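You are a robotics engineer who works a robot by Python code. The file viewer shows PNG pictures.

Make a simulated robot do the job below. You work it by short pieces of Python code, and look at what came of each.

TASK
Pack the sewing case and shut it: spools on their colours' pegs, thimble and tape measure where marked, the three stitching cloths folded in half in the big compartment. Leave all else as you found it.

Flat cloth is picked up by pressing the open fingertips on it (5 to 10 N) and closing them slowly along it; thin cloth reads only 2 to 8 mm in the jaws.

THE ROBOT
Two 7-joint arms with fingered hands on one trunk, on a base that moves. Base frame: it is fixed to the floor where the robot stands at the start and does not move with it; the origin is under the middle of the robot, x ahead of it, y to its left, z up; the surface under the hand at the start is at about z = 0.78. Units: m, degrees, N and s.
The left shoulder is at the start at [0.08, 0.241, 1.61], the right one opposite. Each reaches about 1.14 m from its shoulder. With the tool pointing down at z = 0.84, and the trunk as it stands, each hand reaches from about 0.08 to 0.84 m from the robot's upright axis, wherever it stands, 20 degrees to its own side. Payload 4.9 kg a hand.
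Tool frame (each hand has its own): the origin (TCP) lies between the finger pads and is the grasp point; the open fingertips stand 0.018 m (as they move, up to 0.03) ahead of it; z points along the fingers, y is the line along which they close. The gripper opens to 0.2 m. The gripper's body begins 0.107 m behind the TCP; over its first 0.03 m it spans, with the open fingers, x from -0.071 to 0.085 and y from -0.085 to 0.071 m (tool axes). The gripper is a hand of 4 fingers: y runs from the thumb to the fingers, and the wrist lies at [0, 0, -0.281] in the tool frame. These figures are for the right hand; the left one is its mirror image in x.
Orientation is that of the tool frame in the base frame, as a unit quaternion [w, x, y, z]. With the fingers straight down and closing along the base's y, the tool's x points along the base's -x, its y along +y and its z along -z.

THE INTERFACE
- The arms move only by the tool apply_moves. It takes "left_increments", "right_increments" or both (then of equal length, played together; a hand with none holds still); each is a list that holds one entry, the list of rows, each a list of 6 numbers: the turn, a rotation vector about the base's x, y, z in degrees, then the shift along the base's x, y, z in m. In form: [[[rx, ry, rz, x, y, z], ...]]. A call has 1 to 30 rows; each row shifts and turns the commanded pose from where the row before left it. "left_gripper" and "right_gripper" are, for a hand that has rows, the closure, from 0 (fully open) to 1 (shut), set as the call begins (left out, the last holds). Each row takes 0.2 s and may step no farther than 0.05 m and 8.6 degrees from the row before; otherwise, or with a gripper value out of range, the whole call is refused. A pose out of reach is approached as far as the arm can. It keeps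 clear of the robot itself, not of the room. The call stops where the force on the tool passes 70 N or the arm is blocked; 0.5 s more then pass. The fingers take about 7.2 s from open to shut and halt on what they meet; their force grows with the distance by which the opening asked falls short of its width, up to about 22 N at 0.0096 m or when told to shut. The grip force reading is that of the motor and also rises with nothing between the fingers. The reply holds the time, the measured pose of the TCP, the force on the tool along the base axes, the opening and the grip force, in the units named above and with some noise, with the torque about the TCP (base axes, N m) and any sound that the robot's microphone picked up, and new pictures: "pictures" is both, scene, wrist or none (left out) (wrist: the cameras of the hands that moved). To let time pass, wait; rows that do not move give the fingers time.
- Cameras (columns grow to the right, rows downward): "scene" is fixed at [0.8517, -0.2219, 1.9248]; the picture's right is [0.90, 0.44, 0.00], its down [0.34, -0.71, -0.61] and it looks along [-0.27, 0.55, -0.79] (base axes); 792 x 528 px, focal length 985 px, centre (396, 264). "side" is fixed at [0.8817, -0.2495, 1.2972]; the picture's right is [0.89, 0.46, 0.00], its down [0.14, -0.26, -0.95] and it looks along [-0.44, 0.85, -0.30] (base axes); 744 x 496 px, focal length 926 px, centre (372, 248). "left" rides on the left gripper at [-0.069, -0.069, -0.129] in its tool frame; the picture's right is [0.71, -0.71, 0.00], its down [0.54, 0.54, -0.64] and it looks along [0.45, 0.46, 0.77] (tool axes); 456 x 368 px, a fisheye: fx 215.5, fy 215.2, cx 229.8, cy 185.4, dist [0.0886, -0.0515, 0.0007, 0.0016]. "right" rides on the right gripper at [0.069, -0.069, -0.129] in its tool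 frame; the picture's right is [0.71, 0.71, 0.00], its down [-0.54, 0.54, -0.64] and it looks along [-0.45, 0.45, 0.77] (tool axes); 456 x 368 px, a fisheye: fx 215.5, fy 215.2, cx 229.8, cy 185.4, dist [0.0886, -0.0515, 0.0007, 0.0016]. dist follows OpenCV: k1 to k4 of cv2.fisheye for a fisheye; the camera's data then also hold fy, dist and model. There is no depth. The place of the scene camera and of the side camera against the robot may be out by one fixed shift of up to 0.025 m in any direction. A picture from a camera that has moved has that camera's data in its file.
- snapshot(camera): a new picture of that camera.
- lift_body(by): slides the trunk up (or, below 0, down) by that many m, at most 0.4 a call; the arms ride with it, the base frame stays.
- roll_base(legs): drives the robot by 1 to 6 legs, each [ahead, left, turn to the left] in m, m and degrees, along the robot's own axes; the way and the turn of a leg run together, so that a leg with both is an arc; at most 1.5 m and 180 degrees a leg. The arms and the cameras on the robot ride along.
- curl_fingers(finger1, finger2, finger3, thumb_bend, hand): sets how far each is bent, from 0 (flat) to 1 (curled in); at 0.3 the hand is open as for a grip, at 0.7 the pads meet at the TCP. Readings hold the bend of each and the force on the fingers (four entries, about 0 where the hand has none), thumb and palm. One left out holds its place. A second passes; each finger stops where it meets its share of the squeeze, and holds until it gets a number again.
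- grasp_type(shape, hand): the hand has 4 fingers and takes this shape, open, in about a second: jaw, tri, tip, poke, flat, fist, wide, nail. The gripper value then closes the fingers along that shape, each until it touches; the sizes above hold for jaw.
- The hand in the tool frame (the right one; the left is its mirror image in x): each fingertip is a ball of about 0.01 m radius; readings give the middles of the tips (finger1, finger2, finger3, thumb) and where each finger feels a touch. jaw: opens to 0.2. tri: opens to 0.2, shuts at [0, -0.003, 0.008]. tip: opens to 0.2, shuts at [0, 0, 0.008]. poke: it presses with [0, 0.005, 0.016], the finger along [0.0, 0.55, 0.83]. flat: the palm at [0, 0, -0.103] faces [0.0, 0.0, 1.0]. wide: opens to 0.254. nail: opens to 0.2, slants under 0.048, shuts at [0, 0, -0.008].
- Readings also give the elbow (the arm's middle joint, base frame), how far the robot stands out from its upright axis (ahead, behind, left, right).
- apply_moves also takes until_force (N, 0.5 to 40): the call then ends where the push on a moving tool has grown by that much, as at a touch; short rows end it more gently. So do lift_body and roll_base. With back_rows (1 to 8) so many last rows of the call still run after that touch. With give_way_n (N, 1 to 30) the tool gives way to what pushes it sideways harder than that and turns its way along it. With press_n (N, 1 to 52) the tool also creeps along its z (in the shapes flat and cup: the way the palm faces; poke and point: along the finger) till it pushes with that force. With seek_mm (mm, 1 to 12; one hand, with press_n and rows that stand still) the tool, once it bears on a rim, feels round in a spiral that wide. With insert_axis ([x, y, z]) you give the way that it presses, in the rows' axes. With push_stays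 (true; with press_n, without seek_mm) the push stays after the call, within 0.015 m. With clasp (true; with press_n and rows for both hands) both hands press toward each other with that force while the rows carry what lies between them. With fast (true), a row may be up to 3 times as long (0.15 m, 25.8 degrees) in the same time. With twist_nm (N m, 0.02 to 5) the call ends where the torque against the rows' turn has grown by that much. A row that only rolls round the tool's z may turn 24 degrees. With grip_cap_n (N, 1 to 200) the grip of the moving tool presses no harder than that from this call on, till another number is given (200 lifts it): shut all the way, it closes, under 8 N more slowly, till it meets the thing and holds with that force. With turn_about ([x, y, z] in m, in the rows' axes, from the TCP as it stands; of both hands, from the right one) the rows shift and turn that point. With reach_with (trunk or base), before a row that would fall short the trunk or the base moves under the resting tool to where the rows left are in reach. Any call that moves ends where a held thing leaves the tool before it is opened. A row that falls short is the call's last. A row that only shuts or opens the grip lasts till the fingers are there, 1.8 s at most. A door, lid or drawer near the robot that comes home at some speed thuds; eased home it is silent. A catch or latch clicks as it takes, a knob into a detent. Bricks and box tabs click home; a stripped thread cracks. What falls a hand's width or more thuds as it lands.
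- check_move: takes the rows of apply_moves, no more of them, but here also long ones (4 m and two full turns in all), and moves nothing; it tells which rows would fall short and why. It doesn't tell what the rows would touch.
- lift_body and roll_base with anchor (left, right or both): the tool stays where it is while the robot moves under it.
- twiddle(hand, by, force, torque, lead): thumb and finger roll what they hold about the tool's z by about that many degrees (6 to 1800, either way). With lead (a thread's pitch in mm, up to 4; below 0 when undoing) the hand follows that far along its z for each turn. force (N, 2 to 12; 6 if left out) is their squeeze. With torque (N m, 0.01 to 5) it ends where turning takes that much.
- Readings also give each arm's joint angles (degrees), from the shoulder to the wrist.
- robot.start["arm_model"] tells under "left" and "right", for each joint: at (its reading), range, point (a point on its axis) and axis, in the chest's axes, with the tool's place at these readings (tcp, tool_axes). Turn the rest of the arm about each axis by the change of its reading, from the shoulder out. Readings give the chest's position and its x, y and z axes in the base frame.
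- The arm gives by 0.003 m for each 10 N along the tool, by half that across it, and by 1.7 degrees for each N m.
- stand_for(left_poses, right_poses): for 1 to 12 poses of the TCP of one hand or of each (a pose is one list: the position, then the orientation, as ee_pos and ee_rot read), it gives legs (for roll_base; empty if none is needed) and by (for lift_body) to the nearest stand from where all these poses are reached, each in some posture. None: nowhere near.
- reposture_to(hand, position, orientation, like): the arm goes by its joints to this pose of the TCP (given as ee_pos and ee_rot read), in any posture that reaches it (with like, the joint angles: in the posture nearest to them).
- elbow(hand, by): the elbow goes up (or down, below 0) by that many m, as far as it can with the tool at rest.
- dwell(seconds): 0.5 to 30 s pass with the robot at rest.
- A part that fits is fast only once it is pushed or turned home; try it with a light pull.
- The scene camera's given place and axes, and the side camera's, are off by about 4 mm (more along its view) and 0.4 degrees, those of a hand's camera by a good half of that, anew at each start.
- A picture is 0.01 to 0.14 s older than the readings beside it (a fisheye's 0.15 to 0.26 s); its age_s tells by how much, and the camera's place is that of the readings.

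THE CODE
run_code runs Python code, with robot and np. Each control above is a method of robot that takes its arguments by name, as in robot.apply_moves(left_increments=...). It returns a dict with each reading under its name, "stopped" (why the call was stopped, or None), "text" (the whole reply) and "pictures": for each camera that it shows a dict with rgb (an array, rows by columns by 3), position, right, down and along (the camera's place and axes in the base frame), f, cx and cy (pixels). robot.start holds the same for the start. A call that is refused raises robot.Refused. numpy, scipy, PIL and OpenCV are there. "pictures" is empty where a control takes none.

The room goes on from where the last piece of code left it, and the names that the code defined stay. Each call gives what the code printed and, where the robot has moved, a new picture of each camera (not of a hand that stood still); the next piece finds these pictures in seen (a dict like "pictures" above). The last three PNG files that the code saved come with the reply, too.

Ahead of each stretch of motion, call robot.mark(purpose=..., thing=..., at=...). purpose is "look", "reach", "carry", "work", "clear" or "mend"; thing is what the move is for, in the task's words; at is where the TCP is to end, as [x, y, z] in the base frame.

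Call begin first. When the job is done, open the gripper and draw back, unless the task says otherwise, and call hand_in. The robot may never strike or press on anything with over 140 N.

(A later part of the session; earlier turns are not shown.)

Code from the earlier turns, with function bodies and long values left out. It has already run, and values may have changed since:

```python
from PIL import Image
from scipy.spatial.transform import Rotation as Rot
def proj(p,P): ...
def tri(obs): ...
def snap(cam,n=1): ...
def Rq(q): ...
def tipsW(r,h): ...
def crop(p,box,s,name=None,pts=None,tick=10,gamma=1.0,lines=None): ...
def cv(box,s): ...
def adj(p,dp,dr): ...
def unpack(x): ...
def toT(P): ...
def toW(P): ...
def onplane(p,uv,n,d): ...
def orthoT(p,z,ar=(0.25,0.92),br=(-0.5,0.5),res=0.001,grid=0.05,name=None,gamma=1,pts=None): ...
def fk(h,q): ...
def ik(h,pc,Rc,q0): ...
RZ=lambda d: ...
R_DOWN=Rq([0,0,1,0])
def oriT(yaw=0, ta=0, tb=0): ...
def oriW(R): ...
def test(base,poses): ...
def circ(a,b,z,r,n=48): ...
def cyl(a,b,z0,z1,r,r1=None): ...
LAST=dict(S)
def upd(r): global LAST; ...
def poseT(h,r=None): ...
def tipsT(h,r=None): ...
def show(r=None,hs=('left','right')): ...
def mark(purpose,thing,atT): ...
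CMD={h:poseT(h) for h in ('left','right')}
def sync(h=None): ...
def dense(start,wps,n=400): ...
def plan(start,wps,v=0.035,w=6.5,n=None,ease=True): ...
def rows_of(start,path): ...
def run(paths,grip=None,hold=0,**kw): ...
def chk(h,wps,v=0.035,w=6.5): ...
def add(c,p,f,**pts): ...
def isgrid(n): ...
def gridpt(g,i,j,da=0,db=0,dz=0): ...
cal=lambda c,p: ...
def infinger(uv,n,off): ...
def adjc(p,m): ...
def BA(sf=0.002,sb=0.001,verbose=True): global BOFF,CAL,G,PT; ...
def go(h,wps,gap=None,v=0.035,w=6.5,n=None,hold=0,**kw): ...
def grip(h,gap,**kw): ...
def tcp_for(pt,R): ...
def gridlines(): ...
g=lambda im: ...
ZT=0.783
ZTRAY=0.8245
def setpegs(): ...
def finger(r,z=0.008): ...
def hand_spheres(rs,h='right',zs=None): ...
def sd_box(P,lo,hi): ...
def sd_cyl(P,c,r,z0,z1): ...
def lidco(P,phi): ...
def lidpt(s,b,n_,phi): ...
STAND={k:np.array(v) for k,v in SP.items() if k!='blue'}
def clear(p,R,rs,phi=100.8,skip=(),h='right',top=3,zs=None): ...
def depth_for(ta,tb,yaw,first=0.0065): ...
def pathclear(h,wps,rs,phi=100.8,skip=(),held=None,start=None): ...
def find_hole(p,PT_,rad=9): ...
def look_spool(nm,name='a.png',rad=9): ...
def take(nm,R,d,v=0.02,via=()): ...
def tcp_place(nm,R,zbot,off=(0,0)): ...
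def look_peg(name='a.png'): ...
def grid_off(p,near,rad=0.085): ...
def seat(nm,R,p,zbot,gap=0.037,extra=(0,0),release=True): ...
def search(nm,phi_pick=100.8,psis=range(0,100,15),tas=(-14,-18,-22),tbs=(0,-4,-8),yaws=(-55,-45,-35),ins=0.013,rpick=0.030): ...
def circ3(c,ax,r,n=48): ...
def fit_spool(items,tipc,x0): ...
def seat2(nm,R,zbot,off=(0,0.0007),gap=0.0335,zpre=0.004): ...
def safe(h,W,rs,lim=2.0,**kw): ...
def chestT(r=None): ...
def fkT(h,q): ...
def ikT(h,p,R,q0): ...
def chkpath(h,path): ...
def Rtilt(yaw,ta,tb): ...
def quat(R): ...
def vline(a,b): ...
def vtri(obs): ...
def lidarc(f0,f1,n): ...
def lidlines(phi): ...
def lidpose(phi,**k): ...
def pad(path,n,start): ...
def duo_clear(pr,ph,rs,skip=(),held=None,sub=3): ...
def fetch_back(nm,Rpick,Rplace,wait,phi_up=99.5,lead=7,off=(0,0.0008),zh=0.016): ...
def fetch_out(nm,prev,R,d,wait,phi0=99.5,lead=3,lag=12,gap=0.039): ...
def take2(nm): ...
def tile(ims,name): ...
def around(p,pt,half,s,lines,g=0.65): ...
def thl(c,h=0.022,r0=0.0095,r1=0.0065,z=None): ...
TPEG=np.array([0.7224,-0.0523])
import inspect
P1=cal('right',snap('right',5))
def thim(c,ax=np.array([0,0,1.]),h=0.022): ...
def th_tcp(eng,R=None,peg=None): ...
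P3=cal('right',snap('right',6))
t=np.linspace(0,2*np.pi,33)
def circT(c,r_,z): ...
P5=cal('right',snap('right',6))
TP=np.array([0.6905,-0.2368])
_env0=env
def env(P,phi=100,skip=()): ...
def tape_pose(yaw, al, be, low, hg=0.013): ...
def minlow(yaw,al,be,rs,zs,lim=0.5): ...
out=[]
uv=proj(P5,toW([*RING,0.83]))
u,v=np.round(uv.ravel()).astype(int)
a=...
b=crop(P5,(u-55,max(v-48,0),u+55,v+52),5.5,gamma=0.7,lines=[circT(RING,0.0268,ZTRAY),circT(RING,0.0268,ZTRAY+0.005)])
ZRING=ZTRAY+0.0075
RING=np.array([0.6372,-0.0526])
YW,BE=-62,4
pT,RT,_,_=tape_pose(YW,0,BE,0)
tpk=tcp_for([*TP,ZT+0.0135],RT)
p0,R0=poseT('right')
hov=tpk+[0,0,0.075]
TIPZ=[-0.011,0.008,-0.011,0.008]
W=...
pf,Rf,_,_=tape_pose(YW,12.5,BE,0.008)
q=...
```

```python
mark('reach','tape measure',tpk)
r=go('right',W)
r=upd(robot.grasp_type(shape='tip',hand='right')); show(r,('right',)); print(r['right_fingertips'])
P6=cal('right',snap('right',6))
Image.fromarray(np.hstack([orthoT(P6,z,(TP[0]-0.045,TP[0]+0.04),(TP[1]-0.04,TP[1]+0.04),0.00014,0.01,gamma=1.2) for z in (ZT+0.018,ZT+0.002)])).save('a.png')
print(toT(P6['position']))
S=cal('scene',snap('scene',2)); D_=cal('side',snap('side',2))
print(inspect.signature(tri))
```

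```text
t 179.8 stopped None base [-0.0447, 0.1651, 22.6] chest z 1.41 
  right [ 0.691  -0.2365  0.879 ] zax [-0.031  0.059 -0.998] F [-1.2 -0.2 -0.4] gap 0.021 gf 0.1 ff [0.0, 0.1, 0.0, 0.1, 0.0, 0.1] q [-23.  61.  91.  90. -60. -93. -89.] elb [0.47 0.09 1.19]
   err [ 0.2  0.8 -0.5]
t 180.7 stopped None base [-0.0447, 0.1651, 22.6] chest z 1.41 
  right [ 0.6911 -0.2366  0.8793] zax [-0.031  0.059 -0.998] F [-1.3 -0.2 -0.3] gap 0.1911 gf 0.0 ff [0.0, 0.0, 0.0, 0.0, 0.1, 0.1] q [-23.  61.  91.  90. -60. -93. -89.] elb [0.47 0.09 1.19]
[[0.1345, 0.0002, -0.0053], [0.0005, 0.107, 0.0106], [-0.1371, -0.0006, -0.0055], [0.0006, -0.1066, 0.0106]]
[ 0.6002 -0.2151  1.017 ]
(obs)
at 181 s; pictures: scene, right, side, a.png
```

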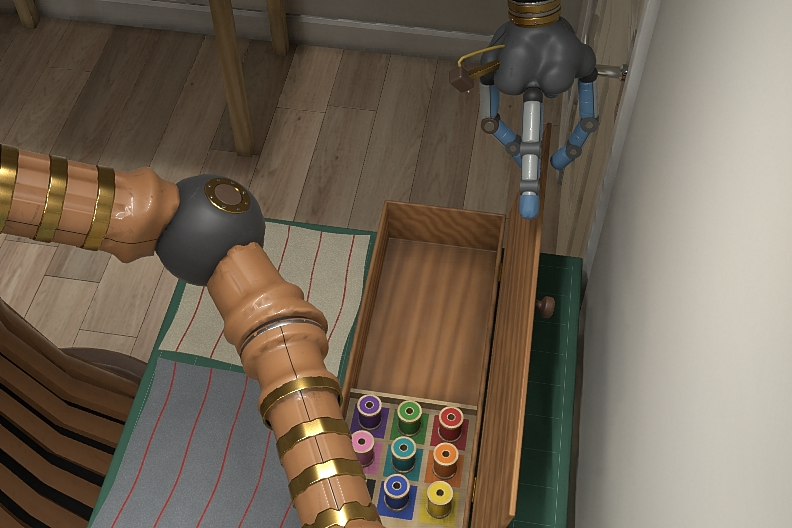

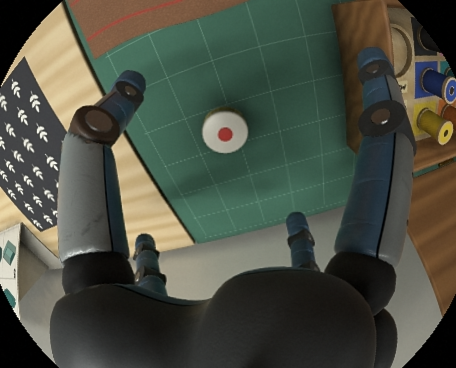

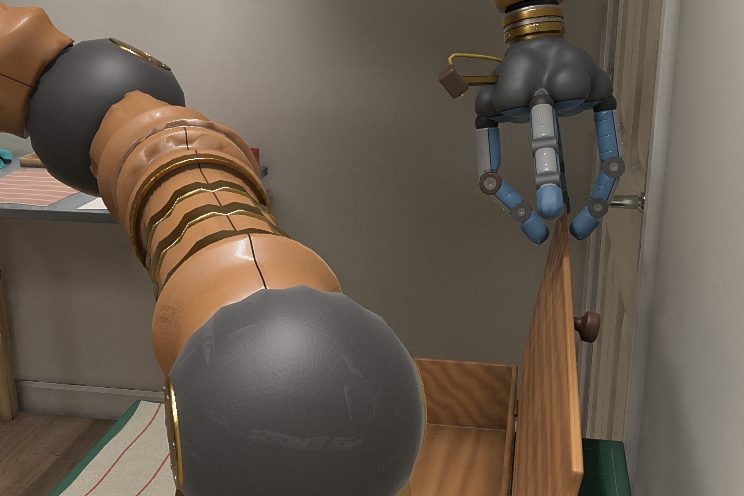

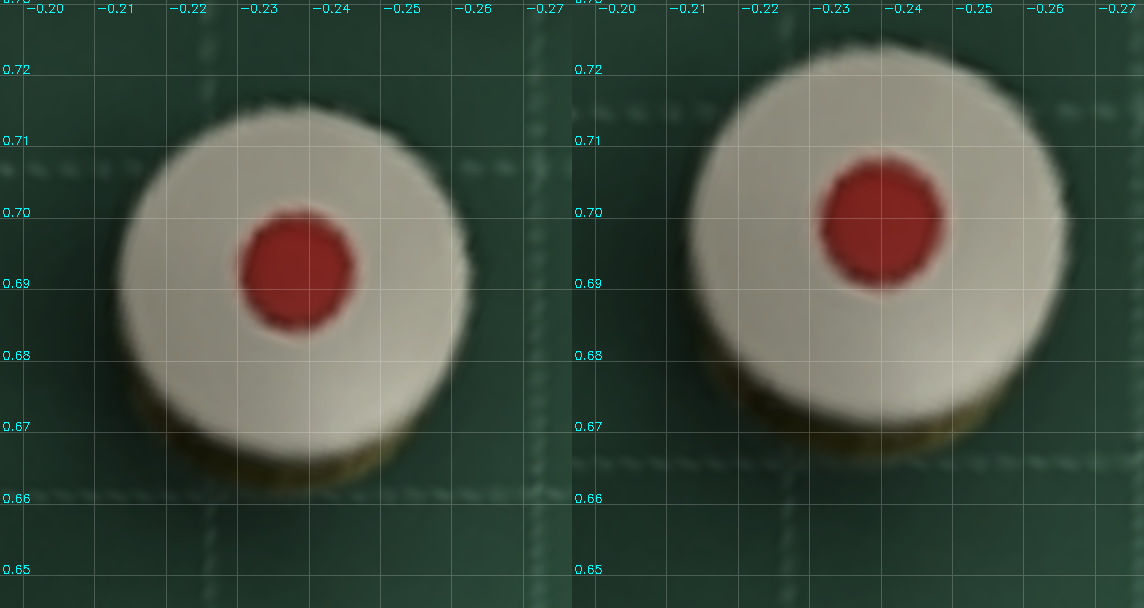

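```python
TP=np.array([0.6912,-0.2380]); STAND['tape']=TP
tpk=tcp_for([*TP,ZT+0.0138],RT)
W=[(tpk+[0,0,0.02],RT),(tpk,RT)]
print(pathclear('right',W,[0.145,0.07,0.145,0.07],phi=100,skip=('tape',)))
r=go('right',W,gap=0.07,v=0.01,hold=1)
print(r['right_fingertips'])
if not r['stopped']:
    r=grip('right',0.0,grip_cap_n=8)
    print(tipsT('right'))
P7=cal('right',snap('right',6))
Image.fromarray(orthoT(P7,ZT+0.0175,(TP[0]-0.05,TP[0]+0.05),(TP[1]-0.05,TP[1]+0.05),0.00014,0.01,gamma=0.8,pts=[TP])).save('a.png')
```

```text
[((3.3, 'table', 1, 0.008), [0.691, -0.238, 0.805]), ((17.8, 'rwall', 0, -0.005), [0.691, -0.238, 0.857])]
t 183.3 stopped None base [-0.0447, 0.1651, 22.6] chest z 1.4097 
  right [ 0.6913 -0.2384  0.8051] zax [-0.034  0.062 -0.997] F [-1.2  0.2 -1.4] gap 0.0735 gf 6.4 ff [0.0, 0.1, 0.0, 0.1, 0.1, 0.0] q [-21.  57.  94.  83. -57. -87. -86.] elb [0.45 0.07 1.16]
   err [-0.2  0.1  0.3]
[[0.145, -0.0003, -0.0123], [-0.0005, 0.0408, 0.0063], [-0.1428, -0.0003, -0.0117], [-0.0001, -0.0487, 0.0083]]
t 185.2 stopped None base [-0.0447, 0.1651, 22.6] chest z 1.4097 
  right [ 0.6913 -0.2384  0.8051] zax [-0.034  0.062 -0.997] F [-0.8 -0.4 -0.3] gap 0.0437 gf 7.9 ff [0.0, 6.9, 0.1, 0.1, 7.1, 0.0] q [-21.  57.  94.  83. -57. -87. -86.] elb [0.45 0.07 1.16]
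   tips [[0.132, -0.0003, -0.0024], [-0.0001, 0.0303, 0.0081], [-0.1323, 0.0001, -0.0014], [-0.0003, -0.0324, 0.0074]]
[[ 0.6298 -0.1221  0.8169]
 [ 0.7178 -0.2239  0.797 ]
 [ 0.7528 -0.3553  0.7971]
 [ 0.6625 -0.2533  0.7977]]
at 185 s; pictures: scene, right, side, a.png
```

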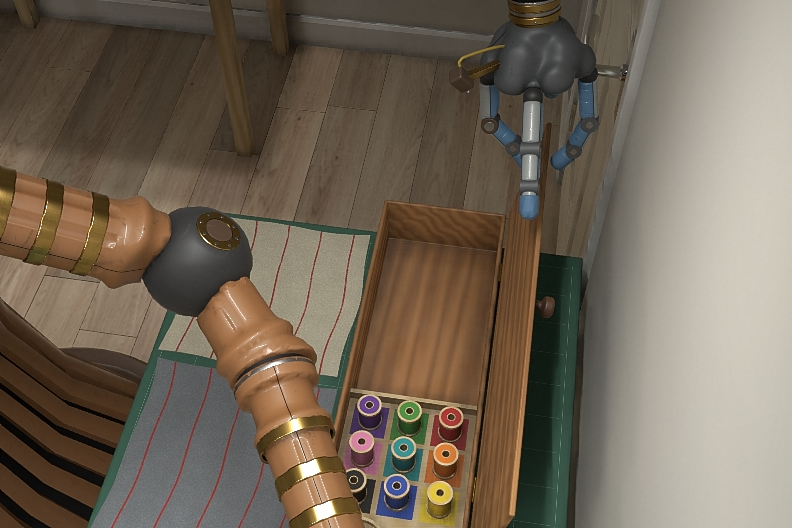

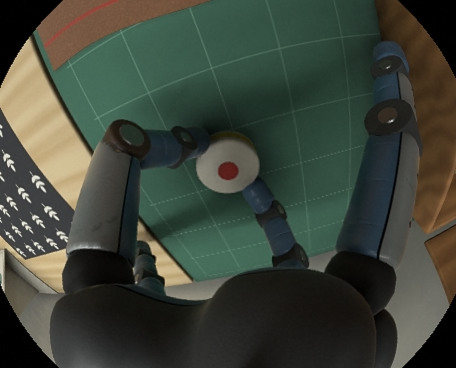

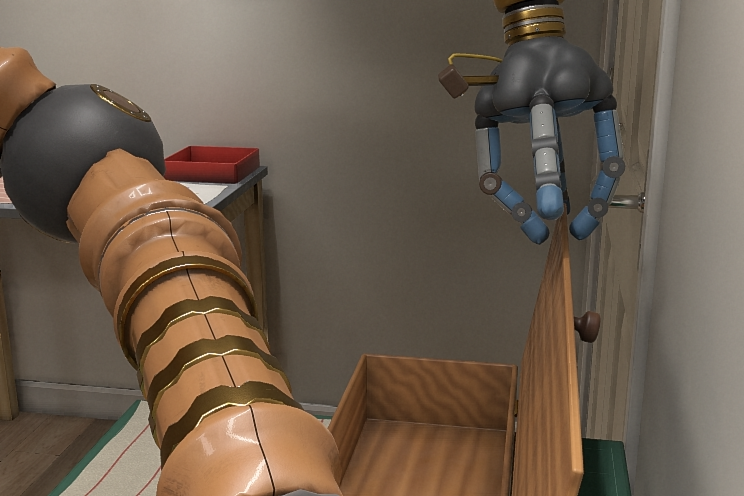

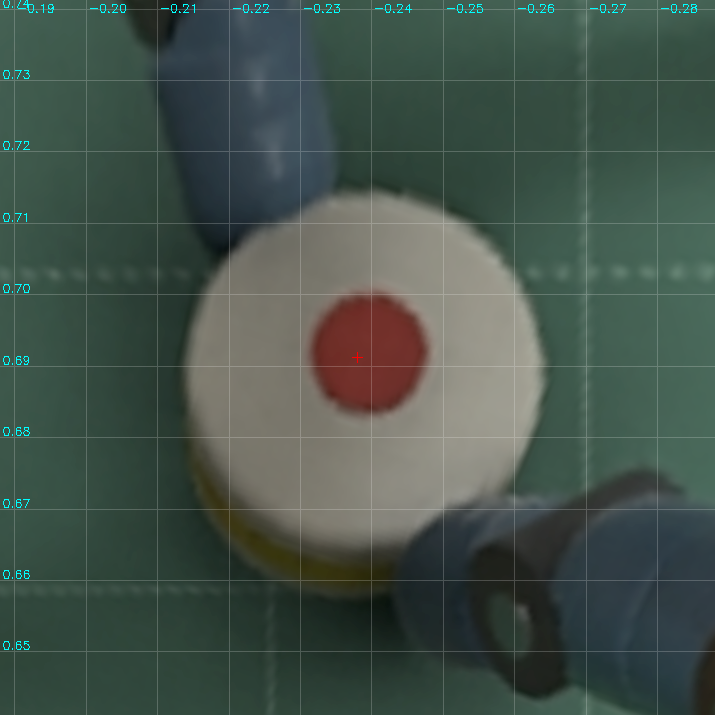

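```python
try: print('door handle',toT(tri([(S,(610,72)),(D_,(622,202))])[0]))
except Exception as e: print(e)
p0,R0=poseT('right')
tape_tool=R0.inv().apply(np.array([0.6898,-0.2389,ZT])-p0); tax_tool=R0.inv().apply([0,0,1.]); print(tape_tool,tax_tool)
print(np.round(tipsT('left'),3))
mark('carry','tape measure',pf)
r=upd(robot.lift_body(by=0.12)); sync(); show(r)
```

```text
door handle [0.8692 0.581  1.0197]
[-0.0013 -0.0015  0.0221] [ 0.0709 -0.0016 -0.9975]
[[0.78  0.249 1.096]
 [0.809 0.385 1.042]
 [0.795 0.53  1.021]
 [0.772 0.384 1.034]]
t 187.2 stopped None base [-0.0447, 0.1651, 22.6] chest z 1.5303 
  left [0.7909 0.386  1.1655] zax [ 0.172 -0.258 -0.951] F [-0.2  0.3 -0.7] gap 0.0189 gf 0.1 ff [0.0, 0.0, 0.0, 0.1, 0.0, 0.0] q [ 39.  78. -88.  86.  83. -73.  39.] elb [0.4  0.7  1.44]
  right [ 0.6912 -0.2391  0.9244] zax [-0.034  0.062 -0.997] F [-0.6  0.6 -0.7] gap 0.0435 gf 8.2 ff [0.0, 6.9, 0.1, 0.0, 7.1, 0.0] q [-21.  57.  94.  82. -57. -86. -87.] elb [0.45 0.07 1.28]
at 187 s; pictures: scene, right, left, side
```

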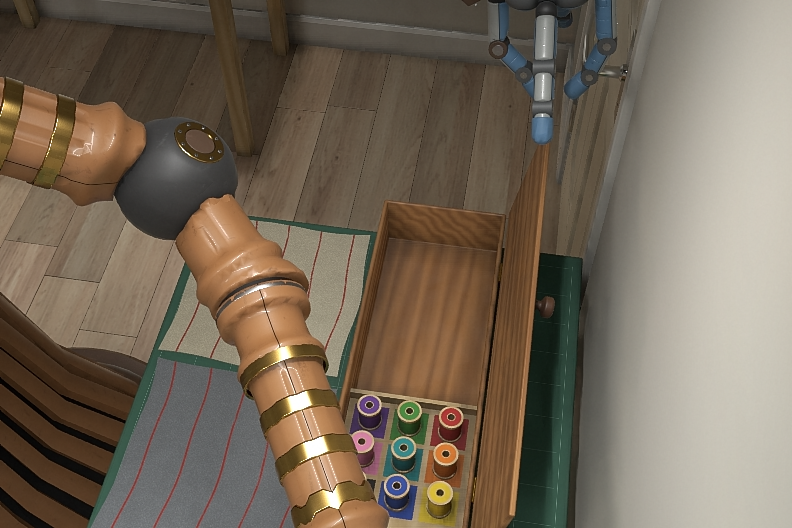

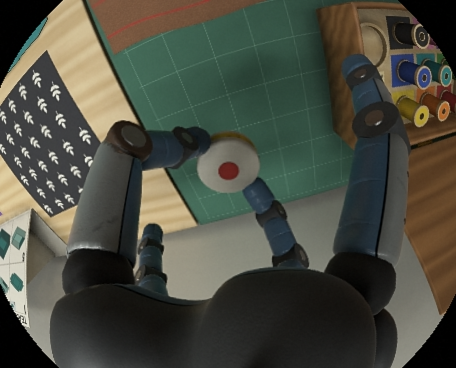

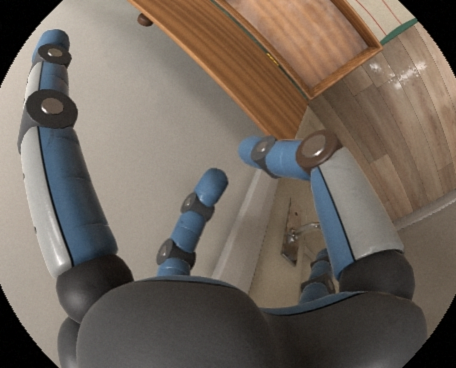

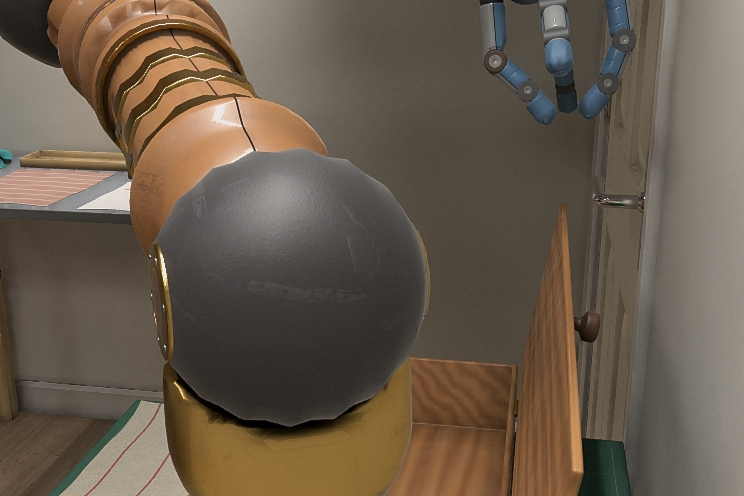

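```python
STAND.pop('tape',None)
def tape_fin(al,low,ring=None,yaw=YW):
    _,R,_,_=tape_pose(yaw,al,BE,0); ax=R.apply(tax_tool); til=np.arccos(ax[2])
    bot=np.array([*(RING if ring is None else ring),ZTRAY+low+0.025*np.sin(til)]); return bot-R.apply(tape_tool),R
RS=[0.132,0.0303,0.132,0.0324]; ZS=[-0.002,0.008,-0.002,0.008]
for al in (12,13,14):
    pf,Rf=tape_fin(al,0.006); print(al,pf,clear(pf,Rf,RS,100,zs=ZS,top=4),clear(pf,Rf,[0.14,0.035,0.14,0.037],100,zs=ZS,top=4))
pf,Rf=tape_fin(13,0.006)
hov=pf+[0.004,0.002,0.028]
p0,R0=poseT('right')
W=[(np.array([0.672,-0.15,0.93]),tape_pose(YW,6,BE,0)[1]),(hov+[0.002,-0.012,0.03],Rf),(hov,Rf)]
o=[]
for p_,R_ in plan(poseT('right'),W,0.008,2,ease=False): o.append(clear(p_,R_,RS,100,zs=ZS,top=1)[0])
print(sorted(o)[:3]); print(chk('right',W+[(pf,Rf)]).split('\n')[0])
```

```text
12 [ 0.6426 -0.0499  0.857 ] [(-8.5, 'front', 0, -0.003), (4.4, 'rwall', 3, -0.011), (7.9, 'tray', 1, 0.008), (10.4, 'peg blue', 1, -0.011)] [(-4.7, 'front', 0, -0.006), (3.5, 'rwall', 3, -0.006), (6.9, 'tray', 1, 0.008), (9.6, 'peg yellow', 1, -0.033)]
13 [ 0.643  -0.0498  0.8573] [(-8.8, 'front', 0, -0.003), (5.4, 'rwall', 3, -0.011), (7.7, 'tray', 1, 0.008), (10.4, 'peg blue', 1, -0.011)] [(-4.7, 'front', 0, -0.006), (4.3, 'rwall', 3, -0.006), (6.6, 'tray', 1, 0.008), (8.5, 'peg yellow', 1, -0.033)]
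14 [ 0.6433 -0.0496  0.8576] [(-8.9, 'front', 0, -0.003), (6.3, 'rwall', 3, -0.006), (7.5, 'tray', 1, 0.008), (10.4, 'peg blue', 1, -0.011)] [(-4.7, 'front', 0, -0.006), (4.8, 'rwall', 3, -0.002), (6.4, 'tray', 1, 0.008), (7.5, 'peg yellow', 1, -0.033)]
[(16.2, 'peg blue', 1, 0.003), (21.4, 'peg blue', 1, 0.008), (26.9, 'rwall', 3, 0.008)]
every row is in reach
at 187 s; pictures: scene, side
```

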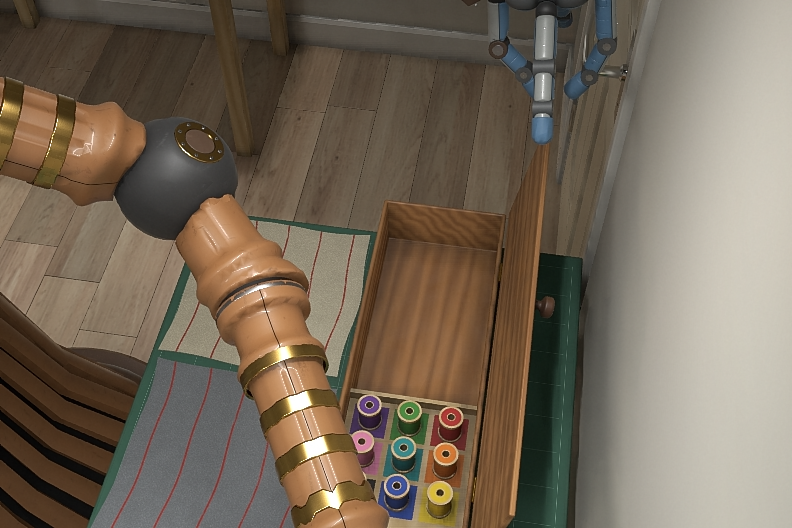

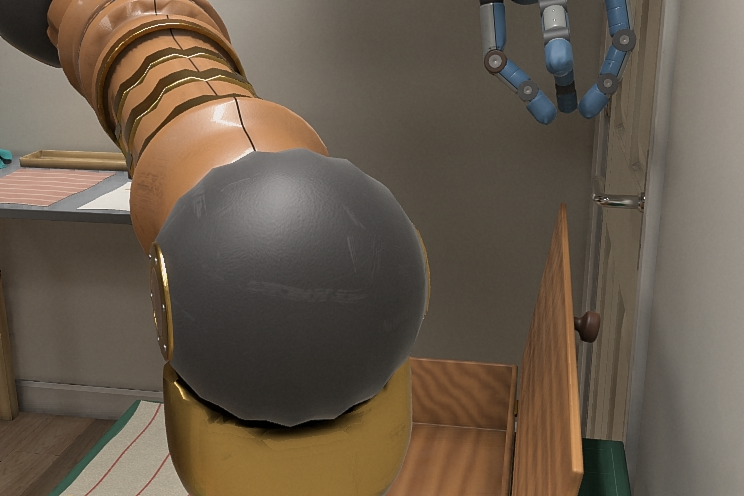

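```python
for yaw in (-58,-56,-54,-52):
  for al in (12,13.5,15):
    pf,Rf=tape_fin(al,0.006,yaw=yaw); print(yaw,al,clear(pf,Rf,RS,100,zs=ZS,top=3),'|',clear(pf,Rf,[0.14,0.035,0.14,0.037],100,zs=ZS,top=3))
```

```text
-58 12 [(-1.3, 'front', 0, -0.008), (2.6, 'rwall', 3, -0.011), (6.5, 'peg blue', 1, -0.011)] | [(1.3, 'rwall', 3, -0.006), (2.1, 'front', 3, -0.006), (6.2, 'peg blue', 1, -0.011)]
-58 13.5 [(-1.7, 'front', 0, -0.008), (4.0, 'rwall', 3, -0.006), (6.5, 'peg blue', 1, -0.011)] | [(1.6, 'front', 0, -0.006), (2.4, 'rwall', 3, -0.002), (6.2, 'peg blue', 1, -0.011)]
-58 15 [(-2.0, 'front', 0, -0.008), (5.1, 'rwall', 3, -0.001), (6.4, 'peg blue', 1, -0.011)] | [(1.0, 'front', 0, -0.006), (3.2, 'rwall', 3, -0.002), (4.6, 'peg yellow', 1, -0.033)]
-56 12 [(1.8, 'rwall', 3, -0.011), (1.9, 'front', 0, -0.008), (4.6, 'peg blue', 1, -0.011)] | [(0.3, 'rwall', 3, -0.006), (2.8, 'front', 3, -0.006), (4.1, 'peg blue', 1, -0.011)]
-56 13.5 [(1.4, 'front', 0, -0.008), (3.0, 'rwall', 3, -0.006), (4.5, 'peg blue', 1, -0.011)] | [(1.3, 'rwall', 3, -0.002), (4.1, 'peg blue', 1, -0.011), (4.4, 'front', 3, -0.006)]
-56 15 [(0.9, 'front', 0, -0.008), (4.2, 'rwall', 3, -0.001), (4.4, 'peg blue', 1, -0.011)] | [(2.1, 'rwall', 3, -0.002), (4.0, 'peg yellow', 1, -0.033), (4.1, 'peg blue', 1, -0.011)]
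-54 12 [(0.9, 'rwall', 3, -0.006), (2.7, 'peg blue', 1, -0.011), (5.0, 'front', 3, -0.011)] | [(-0.7, 'rwall', 3, -0.006), (2.0, 'peg blue', 1, -0.011), (3.4, 'front', 3, -0.011)]
-54 13.5 [(2.1, 'rwall', 3, -0.006), (2.6, 'peg blue', 1, -0.011), (4.8, 'front', 0, -0.008)] | [(0.2, 'rwall', 3, -0.002), (2.0, 'peg blue', 1, -0.011), (5.1, 'front', 3, -0.006)]
-54 15 [(2.5, 'peg blue', 1, -0.011), (3.3, 'rwall', 3, -0.001), (4.2, 'front', 0, -0.008)] | [(1.1, 'rwall', 3, -0.002), (1.9, 'peg blue', 1, -0.011), (3.7, 'peg yellow', 1, -0.033)]
-52 12 [(-0.1, 'rwall', 3, -0.006), (0.8, 'peg blue', 1, -0.011), (5.8, 'front', 3, -0.011)] | [(-1.6, 'rwall', 3, -0.006), (-0.1, 'peg blue', 1, -0.011), (4.1, 'front', 3, -0.011)]
-52 13.5 [(0.7, 'peg blue', 1, -0.011), (1.3, 'rwall', 3, -0.006), (7.5, 'front', 3, -0.011)] | [(-0.8, 'rwall', 3, -0.002), (-0.1, 'peg blue', 1, -0.011), (5.4, 'peg yellow', 1, -0.033)]
-52 15 [(0.5, 'peg blue', 1, -0.011), (2.4, 'rwall', 3, -0.001), (6.9, 'peg yellow', 1, -0.032)] | [(-0.2, 'peg blue', 1, -0.011), (0.2, 'rwall', 3, -0.002), (3.7, 'peg yellow', 1, -0.033)]
at 187 s; pictures: none, as the robot has not moved
```

```python
Y2=-55
pf,Rf=tape_fin(13.5,0.006,yaw=Y2)
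hov=pf+[0.002,0.001,0.028]
W=[(np.array([0.672,-0.15,0.93]),tape_pose(-58,6,BE,0)[1]),(hov+[0.002,-0.012,0.03],Rf),(hov,Rf)]
o=[clear(p_,R_,RS,100,zs=ZS,top=1)[0] for p_,R_ in plan(poseT('right'),W,0.008,2,ease=False)]
print(sorted(o)[:2]); assert sorted(o)[0][0]>5
r=go('right',W,hold=2); print(r['right_fingertips'])
P8=cal('right',snap('right',6))
def tapel(p,R,tt=None,ta=None):
    c=p+R.apply(tape_tool if tt is None else tt); ax=R.apply(tax_tool if ta is None else ta); e1=np.cross(ax,[0,1,0]); e1/=np.linalg.norm(e1); e2=np.cross(ax,e1)
    return [toW(c+ax*z+0.0251*(np.cos(t)[:,None]*e1+np.sin(t)[:,None]*e2)) for z in (0.0015,0.0172)]
p,R=poseT('right')
L=tapel(p,R)+[circT(RING,0.0264,ZRING),circT(RING,0.0304,ZRING)]
a=crop(P8,(175,85,285,205),5.5,gamma=0.7); b=crop(P8,(175,85,285,205),5.5,gamma=0.7,lines=L)
Image.fromarray(np.hstack([a,b])).save('a.png')
```

```text
[(13.0, 'peg blue', 1, -0.001), (18.9, 'peg blue', 1, 0.003)]
t 189.7 stopped None base [-0.0447, 0.1651, 22.6] chest z 1.5299 
  right [ 0.6445 -0.0472  0.8862] zax [-0.232 -0.072 -0.97 ] F [-2.3 -0.  -0.6] gap 0.0435 gf 7.8 ff [0.1, 7.0, 0.1, 0.1, 7.1, 0.0] q [-44.  54.  97.  82. -66. -87. -71.] elb [0.36 0.19 1.26]
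   err [-0.2  0.8  0.8]
[[0.1165, 0.0005, 0.0062], [-0.0001, 0.0303, 0.0081], [-0.116, -0.0002, 0.0072], [-0.0003, -0.0324, 0.0074]]
at 190 s; pictures: scene, right, side, a.png
```

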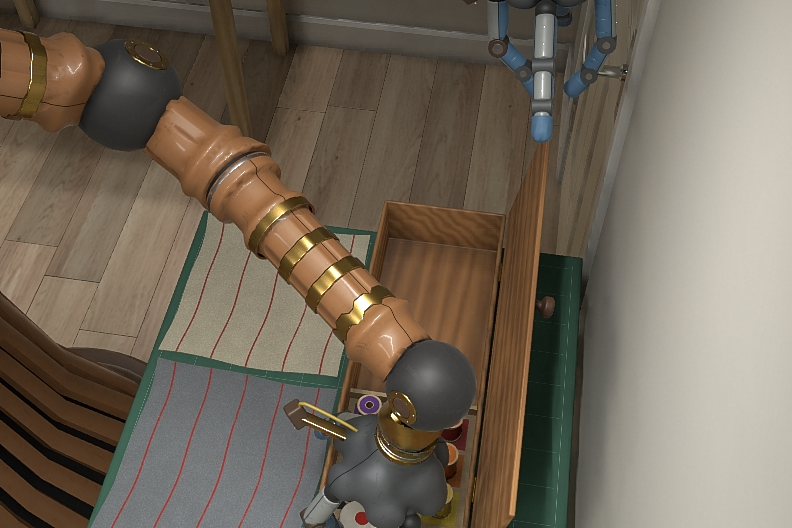

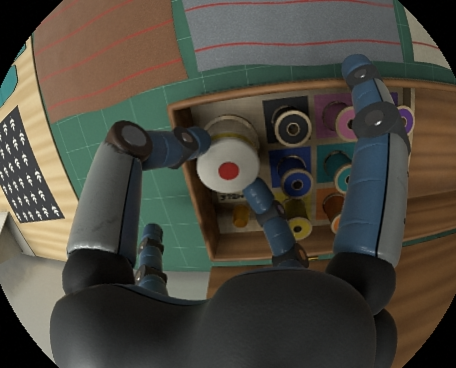

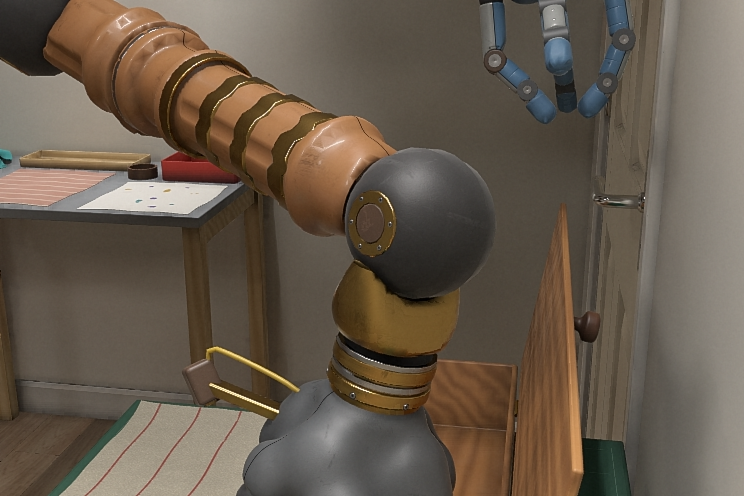

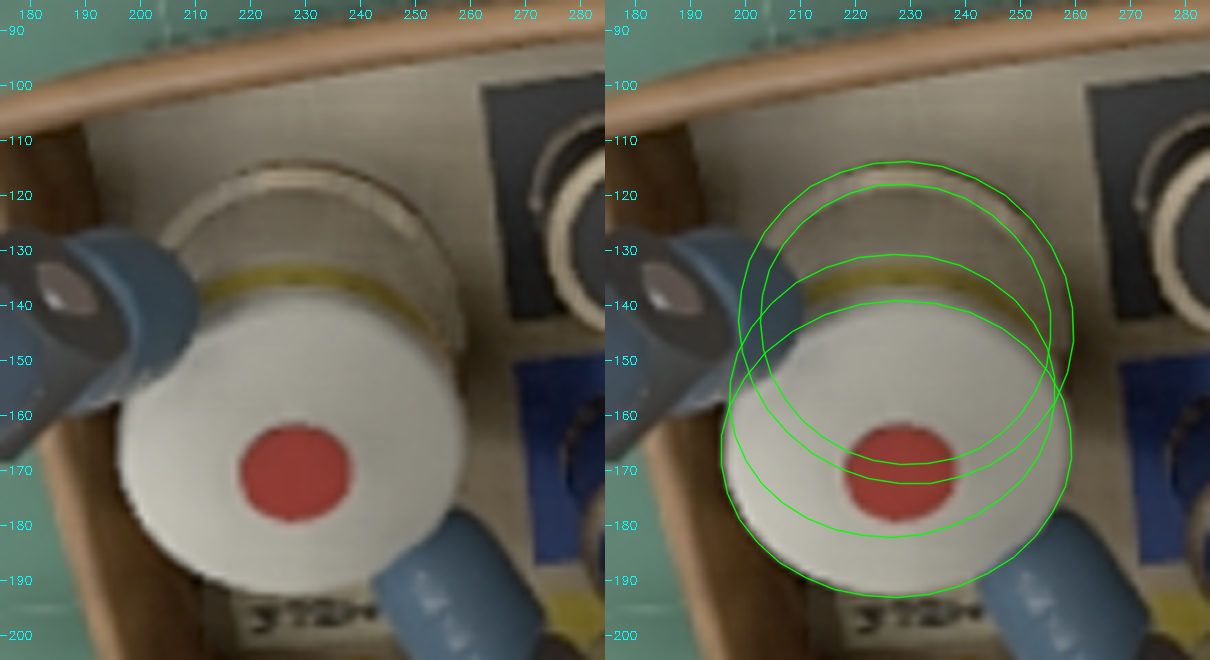

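```python
print({k:v for k,v in LAST.items() if k.startswith('right') and ('bend' in k or 'finger' in k)})
RS=[0.1165,0.0303,0.116,0.0324]; ZS=[0.0062,0.008,0.007,0.008]
RING=np.array([0.638,-0.0527])
def tape_fin(al,low,ring=None,yaw=YW,be=BE):
    _,R,_,_=tape_pose(yaw,al,be,0); ax=R.apply(tax_tool); til=np.arccos(ax[2])
    bot=np.array([*(RING if ring is None else ring),ZTRAY+low+0.025*np.sin(til)]); return bot-R.apply(tape_tool),R
for yaw in (-55,-52,-50,-48):
  for al,be in ((13.5,4),(13.5,8),(15,4)):
    pf,Rf=tape_fin(al,0.006,yaw=yaw,be=be); print(yaw,al,be,clear(pf,Rf,RS,100,zs=ZS,top=3))
Image.fromarray(np.hstack([orthoT(P8,z,(RING[0]-0.04,RING[0]+0.03),(RING[1]-0.04,RING[1]+0.04),0.00014,0.01,gamma=0.7) for z in (ZRING,)])).save('a.png')
```

```text
{'right_finger_gap': 0.0435, 'right_bend': [0.25, 0.62, 0.26, 0.61], 'right_finger forces': [0.1, 7.0, 0.1, 0.1, 7.1, 0.0], 'right_fingertips': [[0.1165, 0.0005, 0.0062], [-0.0001, 0.0303, 0.0081], [-0.116, -0.0002, 0.0072], [-0.0003, -0.0324, 0.0074]]}
-55 13.5 4 [(-6.3, 'front', 0, -0.006), (2.5, 'rwall', 3, -0.006), (4.0, 'peg blue', 1, -0.011)]
-55 13.5 8 [(-5.2, 'front', 0, 0.006), (1.2, 'rwall', 3, -0.006), (6.2, 'peg blue', 1, -0.011)]
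-55 15 4 [(-6.4, 'front', 0, -0.006), (3.6, 'rwall', 3, -0.001), (3.9, 'peg blue', 1, -0.011)]
-52 13.5 4 [(-2.2, 'front', 0, -0.006), (1.1, 'peg blue', 1, -0.011), (1.2, 'rwall', 3, -0.006)]
-52 13.5 8 [(-1.3, 'front', 0, 0.0), (0.0, 'rwall', 3, -0.006), (3.3, 'peg blue', 1, -0.011)]
-52 15 4 [(-2.7, 'front', 0, -0.006), (1.0, 'peg blue', 1, -0.011), (2.3, 'rwall', 3, -0.001)]
-50 13.5 4 [(-0.8, 'peg blue', 1, -0.011), (0.4, 'rwall', 3, -0.006), (0.8, 'front', 0, -0.006)]
-50 13.5 8 [(-0.7, 'rwall', 3, -0.006), (1.4, 'peg blue', 1, -0.011), (1.5, 'front', 0, 0.0)]
-50 15 4 [(-1.0, 'peg blue', 1, -0.011), (0.3, 'front', 0, -0.006), (1.4, 'rwall', 3, -0.001)]
-48 13.5 4 [(-2.7, 'peg blue', 1, -0.011), (-0.4, 'rwall', 3, -0.006), (3.8, 'front', 0, -0.012)]
-48 13.5 8 [(-1.4, 'rwall', 3, -0.001), (-0.5, 'peg blue', 1, -0.011), (4.4, 'front', 0, 0.0)]
-48 15 4 [(-2.9, 'peg blue', 1, -0.011), (0.6, 'rwall', 3, -0.001), (3.3, 'front', 0, -0.006)]
at 190 s; pictures: a.png
```

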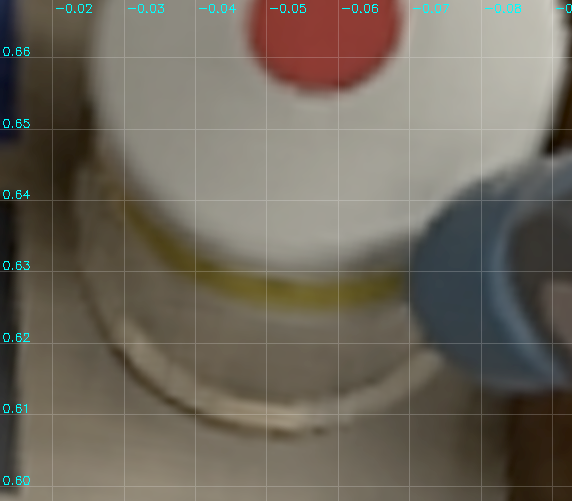

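```python
RING=np.array([0.638,-0.0526])
out=[]
for yaw in np.arange(-53,-47.9,1):
  for al in (12,13,14,15,16):
    for be in (4,6,8,10):
      for low in (0.006,0.008):
        pf,Rf=tape_fin(al,low,yaw=yaw,be=be); c=clear(pf,Rf,RS,100,zs=ZS,top=3); out.append((c[0][0],yaw,al,be,low,c))
for low in (0.006,0.008):
  for al in (12,13,14,15,16):
    print(max([o for o in out if o[4]==low and o[2]==al],key=lambda o:o[0]))
```

```text
(-0.5, np.float64(-51.0), 12, 4, 0.006, [(-0.5, 'rwall', 3, -0.006), (-0.1, 'front', 0, -0.006), (0.2, 'peg blue', 1, -0.011)])
(-0.2, np.float64(-51.0), 13, 6, 0.006, [(-0.2, 'rwall', 3, -0.006), (0.1, 'front', 0, -0.006), (1.2, 'peg blue', 1, -0.011)])
(0.1, np.float64(-50.0), 14, 6, 0.006, [(0.1, 'peg blue', 1, -0.011), (0.4, 'rwall', 3, -0.006), (1.0, 'front', 0, -0.006)])
(0.3, np.float64(-50.0), 15, 8, 0.006, [(0.3, 'rwall', 3, -0.001), (1.0, 'front', 0, 0.0), (1.2, 'peg blue', 1, -0.011)])
(0.7, np.float64(-50.0), 16, 8, 0.006, [(0.7, 'front', 0, 0.0), (0.9, 'rwall', 3, -0.001), (1.1, 'peg blue', 1, -0.011)])
(0.2, np.float64(-51.0), 12, 4, 0.008, [(0.2, 'peg blue', 1, -0.011), (0.6, 'front', 0, -0.006), (0.6, 'rwall', 3, -0.006)])
(0.6, np.float64(-51.0), 13, 6, 0.008, [(0.6, 'rwall', 3, -0.001), (0.8, 'front', 0, 0.0), (1.2, 'peg blue', 1, -0.011)])
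(0.6, np.float64(-51.0), 14, 8, 0.008, [(0.6, 'rwall', 3, -0.001), (1.1, 'front', 0, 0.0), (2.2, 'peg blue', 1, -0.011)])
(0.9, np.float64(-51.0), 15, 8, 0.008, [(0.9, 'front', 0, 0.0), (1.3, 'rwall', 3, -0.001), (2.1, 'peg blue', 1, -0.011)])
(1.2, np.float64(-50.0), 16, 10, 0.008, [(1.2, 'rwall', 3, -0.001), (2.2, 'peg blue', 1, -0.011), (2.4, 'front', 0, 0.006)])
at 190 s; pictures: none, as the robot has not moved
```

```python
pf,Rf=tape_fin(14,0.0062,yaw=-50.5,be=6); print(pf)
W=[(pf+[0.0003,0.0005,0.016],Rf),(pf,Rf)]
print(sorted([clear(p_,R_,RS,100,zs=ZS,top=1)[0] for p_,R_ in plan(poseT('right'),W,0.002,1,ease=False)])[:3])
r=go('right',W,v=0.007,w=2.5,hold=2,until_force=6); print(r['right_fingertips'], r.get('right_finger touches'))
P9=cal('right',snap('right',6))
p,R=poseT('right'); print('tape bottom centre',p+R.apply(tape_tool))
L=tapel(p,R)+[circT(RING,0.0264,ZRING),circT(RING,0.0304,ZRING)]
a=crop(P9,(175,100,285,205),5.5,gamma=0.7); b=crop(P9,(175,100,285,205),5.5,gamma=0.7,lines=L)
Image.fromarray(np.hstack([a,b])).save('a.png')
```

```text
[ 0.6439 -0.049   0.8578]
[(0.6, 'front', 0, -0.006), (0.6, 'peg blue', 1, -0.011), (0.6, 'peg blue', 1, -0.011)]
t 191.6 stopped None base [-0.0447, 0.1651, 22.6] chest z 1.5301 
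  right [ 0.6443 -0.0491  0.858 ] zax [-0.254 -0.075 -0.964] F [-2.8  0.2  0.8] gap 0.0435 gf 8.1 ff [0.0, 7.0, 0.0, 0.0, 7.0, 0.1] q [-42.  52.  97.  77. -66. -86. -72.] elb [0.37 0.17 1.25]
   err [ 0.4 -0.1  0.2]
[[0.1165, 0.0005, 0.0062], [-0.0001, 0.0303, 0.0081], [-0.116, -0.0002, 0.0072], [-0.0003, -0.0324, 0.0074]] None
tape bottom centre [ 0.6384 -0.0527  0.837 ]
at 192 s; pictures: scene, right, side, a.png
```

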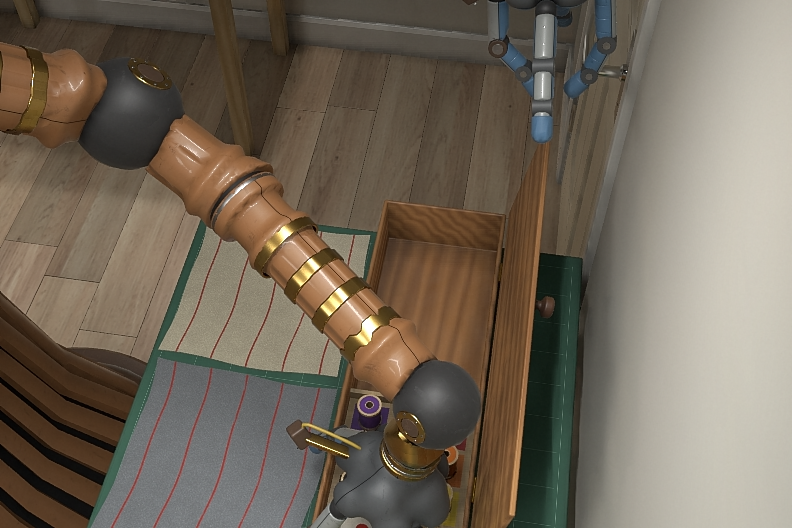

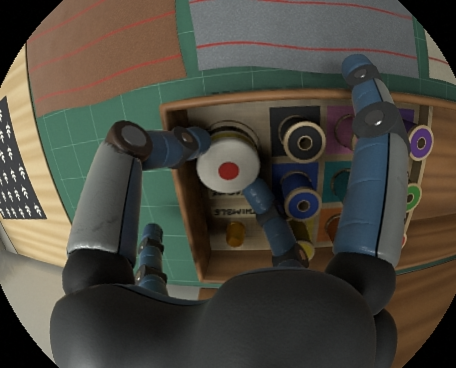

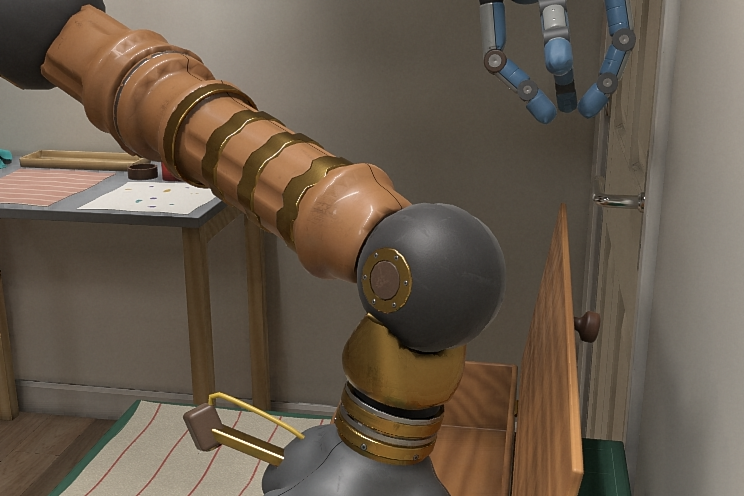

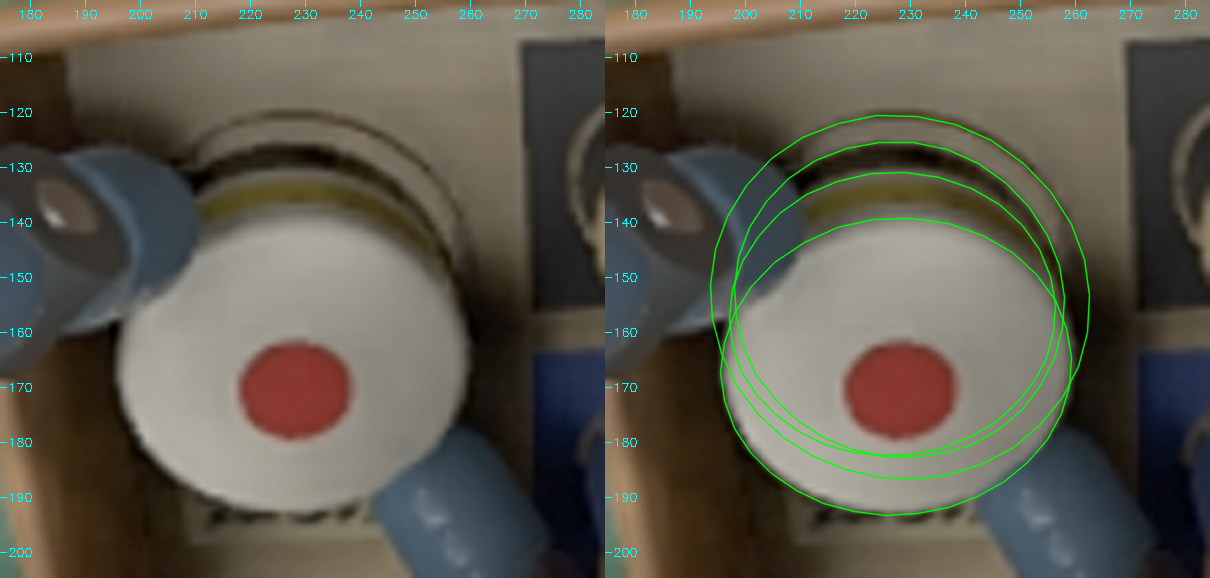

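```python
mark('clear','tape measure',poseT('right')[0])
sync('right'); r=run({'right':[CMD['right']]},{'right':0.052},3); show(r,('right',)); print(r['right_fingertips'], r['text'][-300:])
P10=cal('right',snap('right',6))
L=[circT(RING,0.0251,ZTRAY+0.0172),circT(RING,0.0304,ZRING)]
a=crop(P10,(175,100,285,205),5.5,gamma=0.7); b=crop(P10,(175,100,285,205),5.5,gamma=0.7,lines=L,pts=[toW([*RING,ZTRAY+0.0215])])
Image.fromarray(np.hstack([a,b])).save('a.png')
```

```text
t 193.5 stopped None base [-0.0447, 0.1651, 22.6] chest z 1.5301 
  right [ 0.6443 -0.0491  0.8581] zax [-0.254 -0.075 -0.964] F [-2.7  0.2  1.1] gap 0.0506 gf 0.0 ff [0.1, 0.1, 0.0, 0.0, 0.0, 0.1] q [-42.  52.  97.  77. -66. -86. -72.] elb [0.37 0.17 1.25]
[[0.1458, 0.0, -0.013], [-0.0007, 0.0347, 0.0083], [-0.1446, -0.0001, -0.0134], [-0.0003, -0.0354, 0.0078]] n about the tool's z of: [240.0, -110.0]
trunk travel left (down, up): [-0.548, 0.292]
robot x, y, heading: [-0.0447, 0.1651, 22.6]
stands out: [0.87, 0.3, 0.57, 0.42]
chest position: [-0.0425, 0.1689, 1.5301]
chest axes: [[0.9244, 0.3813, -0.0053], [-0.3813, 0.9244, -0.0012], [0.0044, 0.0031, 1.0]]
at 194 s; pictures: scene, right, side, a.png
```

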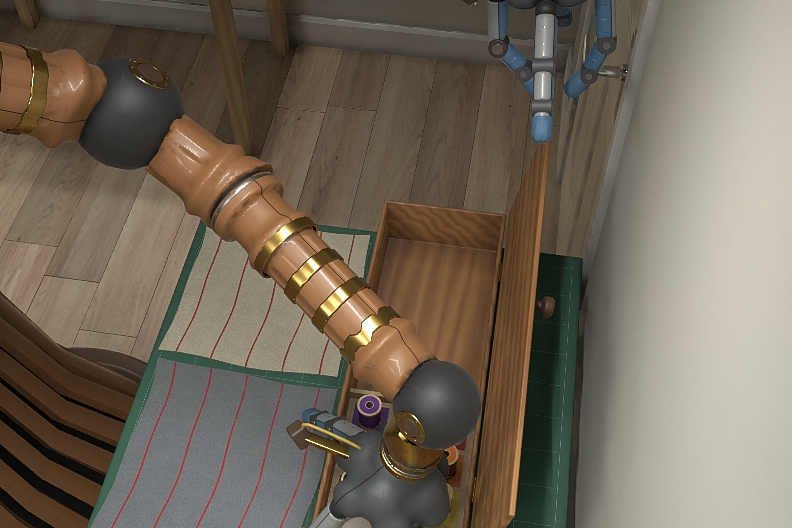

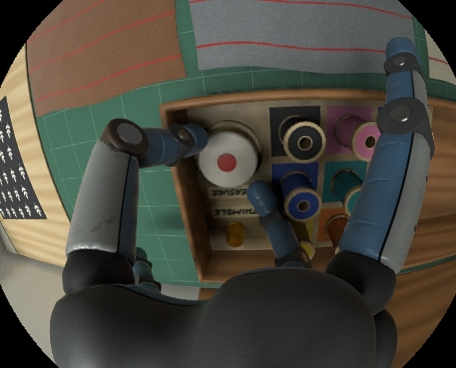

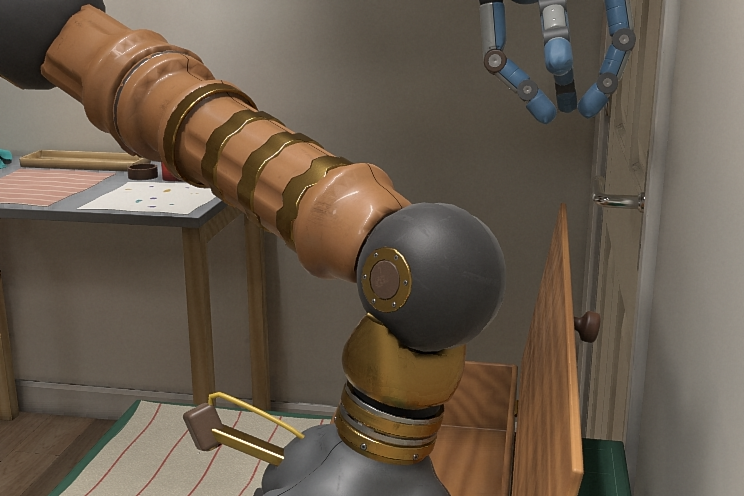

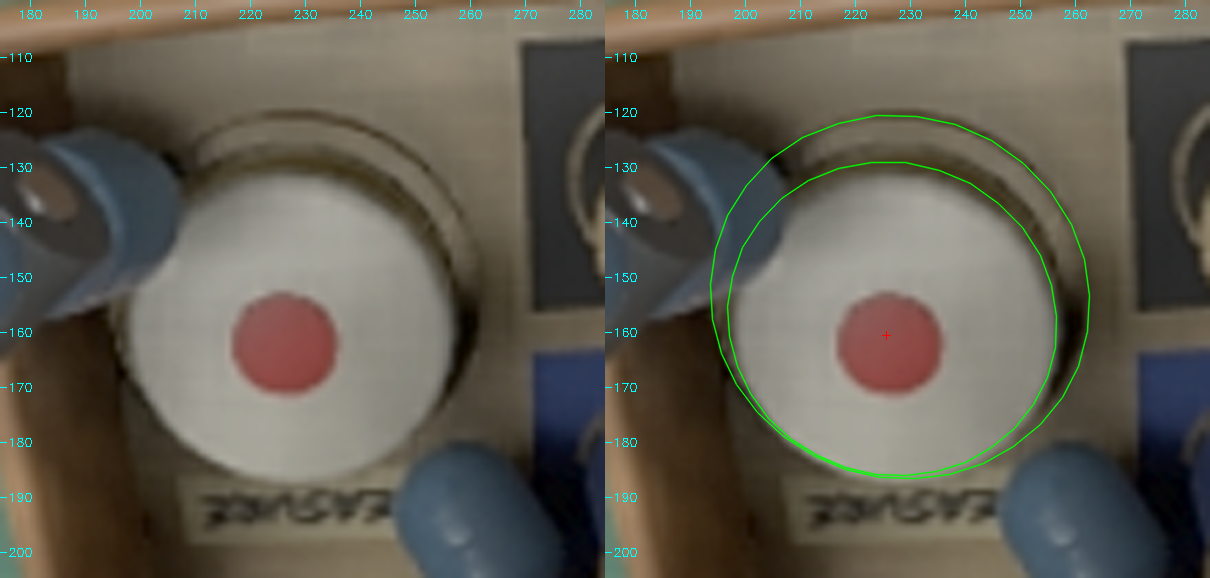

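```python
S=cal('scene',snap('scene',6))
S0=cal('scene',robot.start['pictures']['scene'])
a=orthoT(S,ZT+0.002,(0.28,0.62),(-0.12,0.47),0.0006,0.05); b=orthoT(S0,ZT+0.002,(0.28,0.62),(-0.12,0.47),0.0006,0.05)
Image.fromarray(np.vstack([a,b])).save('a.png')
Image.fromarray(orthoT(P10,ZT+0.002,(0.28,0.62),(-0.38,0.3),0.0006,0.05)).save('b.png')
```

```text
at 194 s; pictures: a.png, b.png
```

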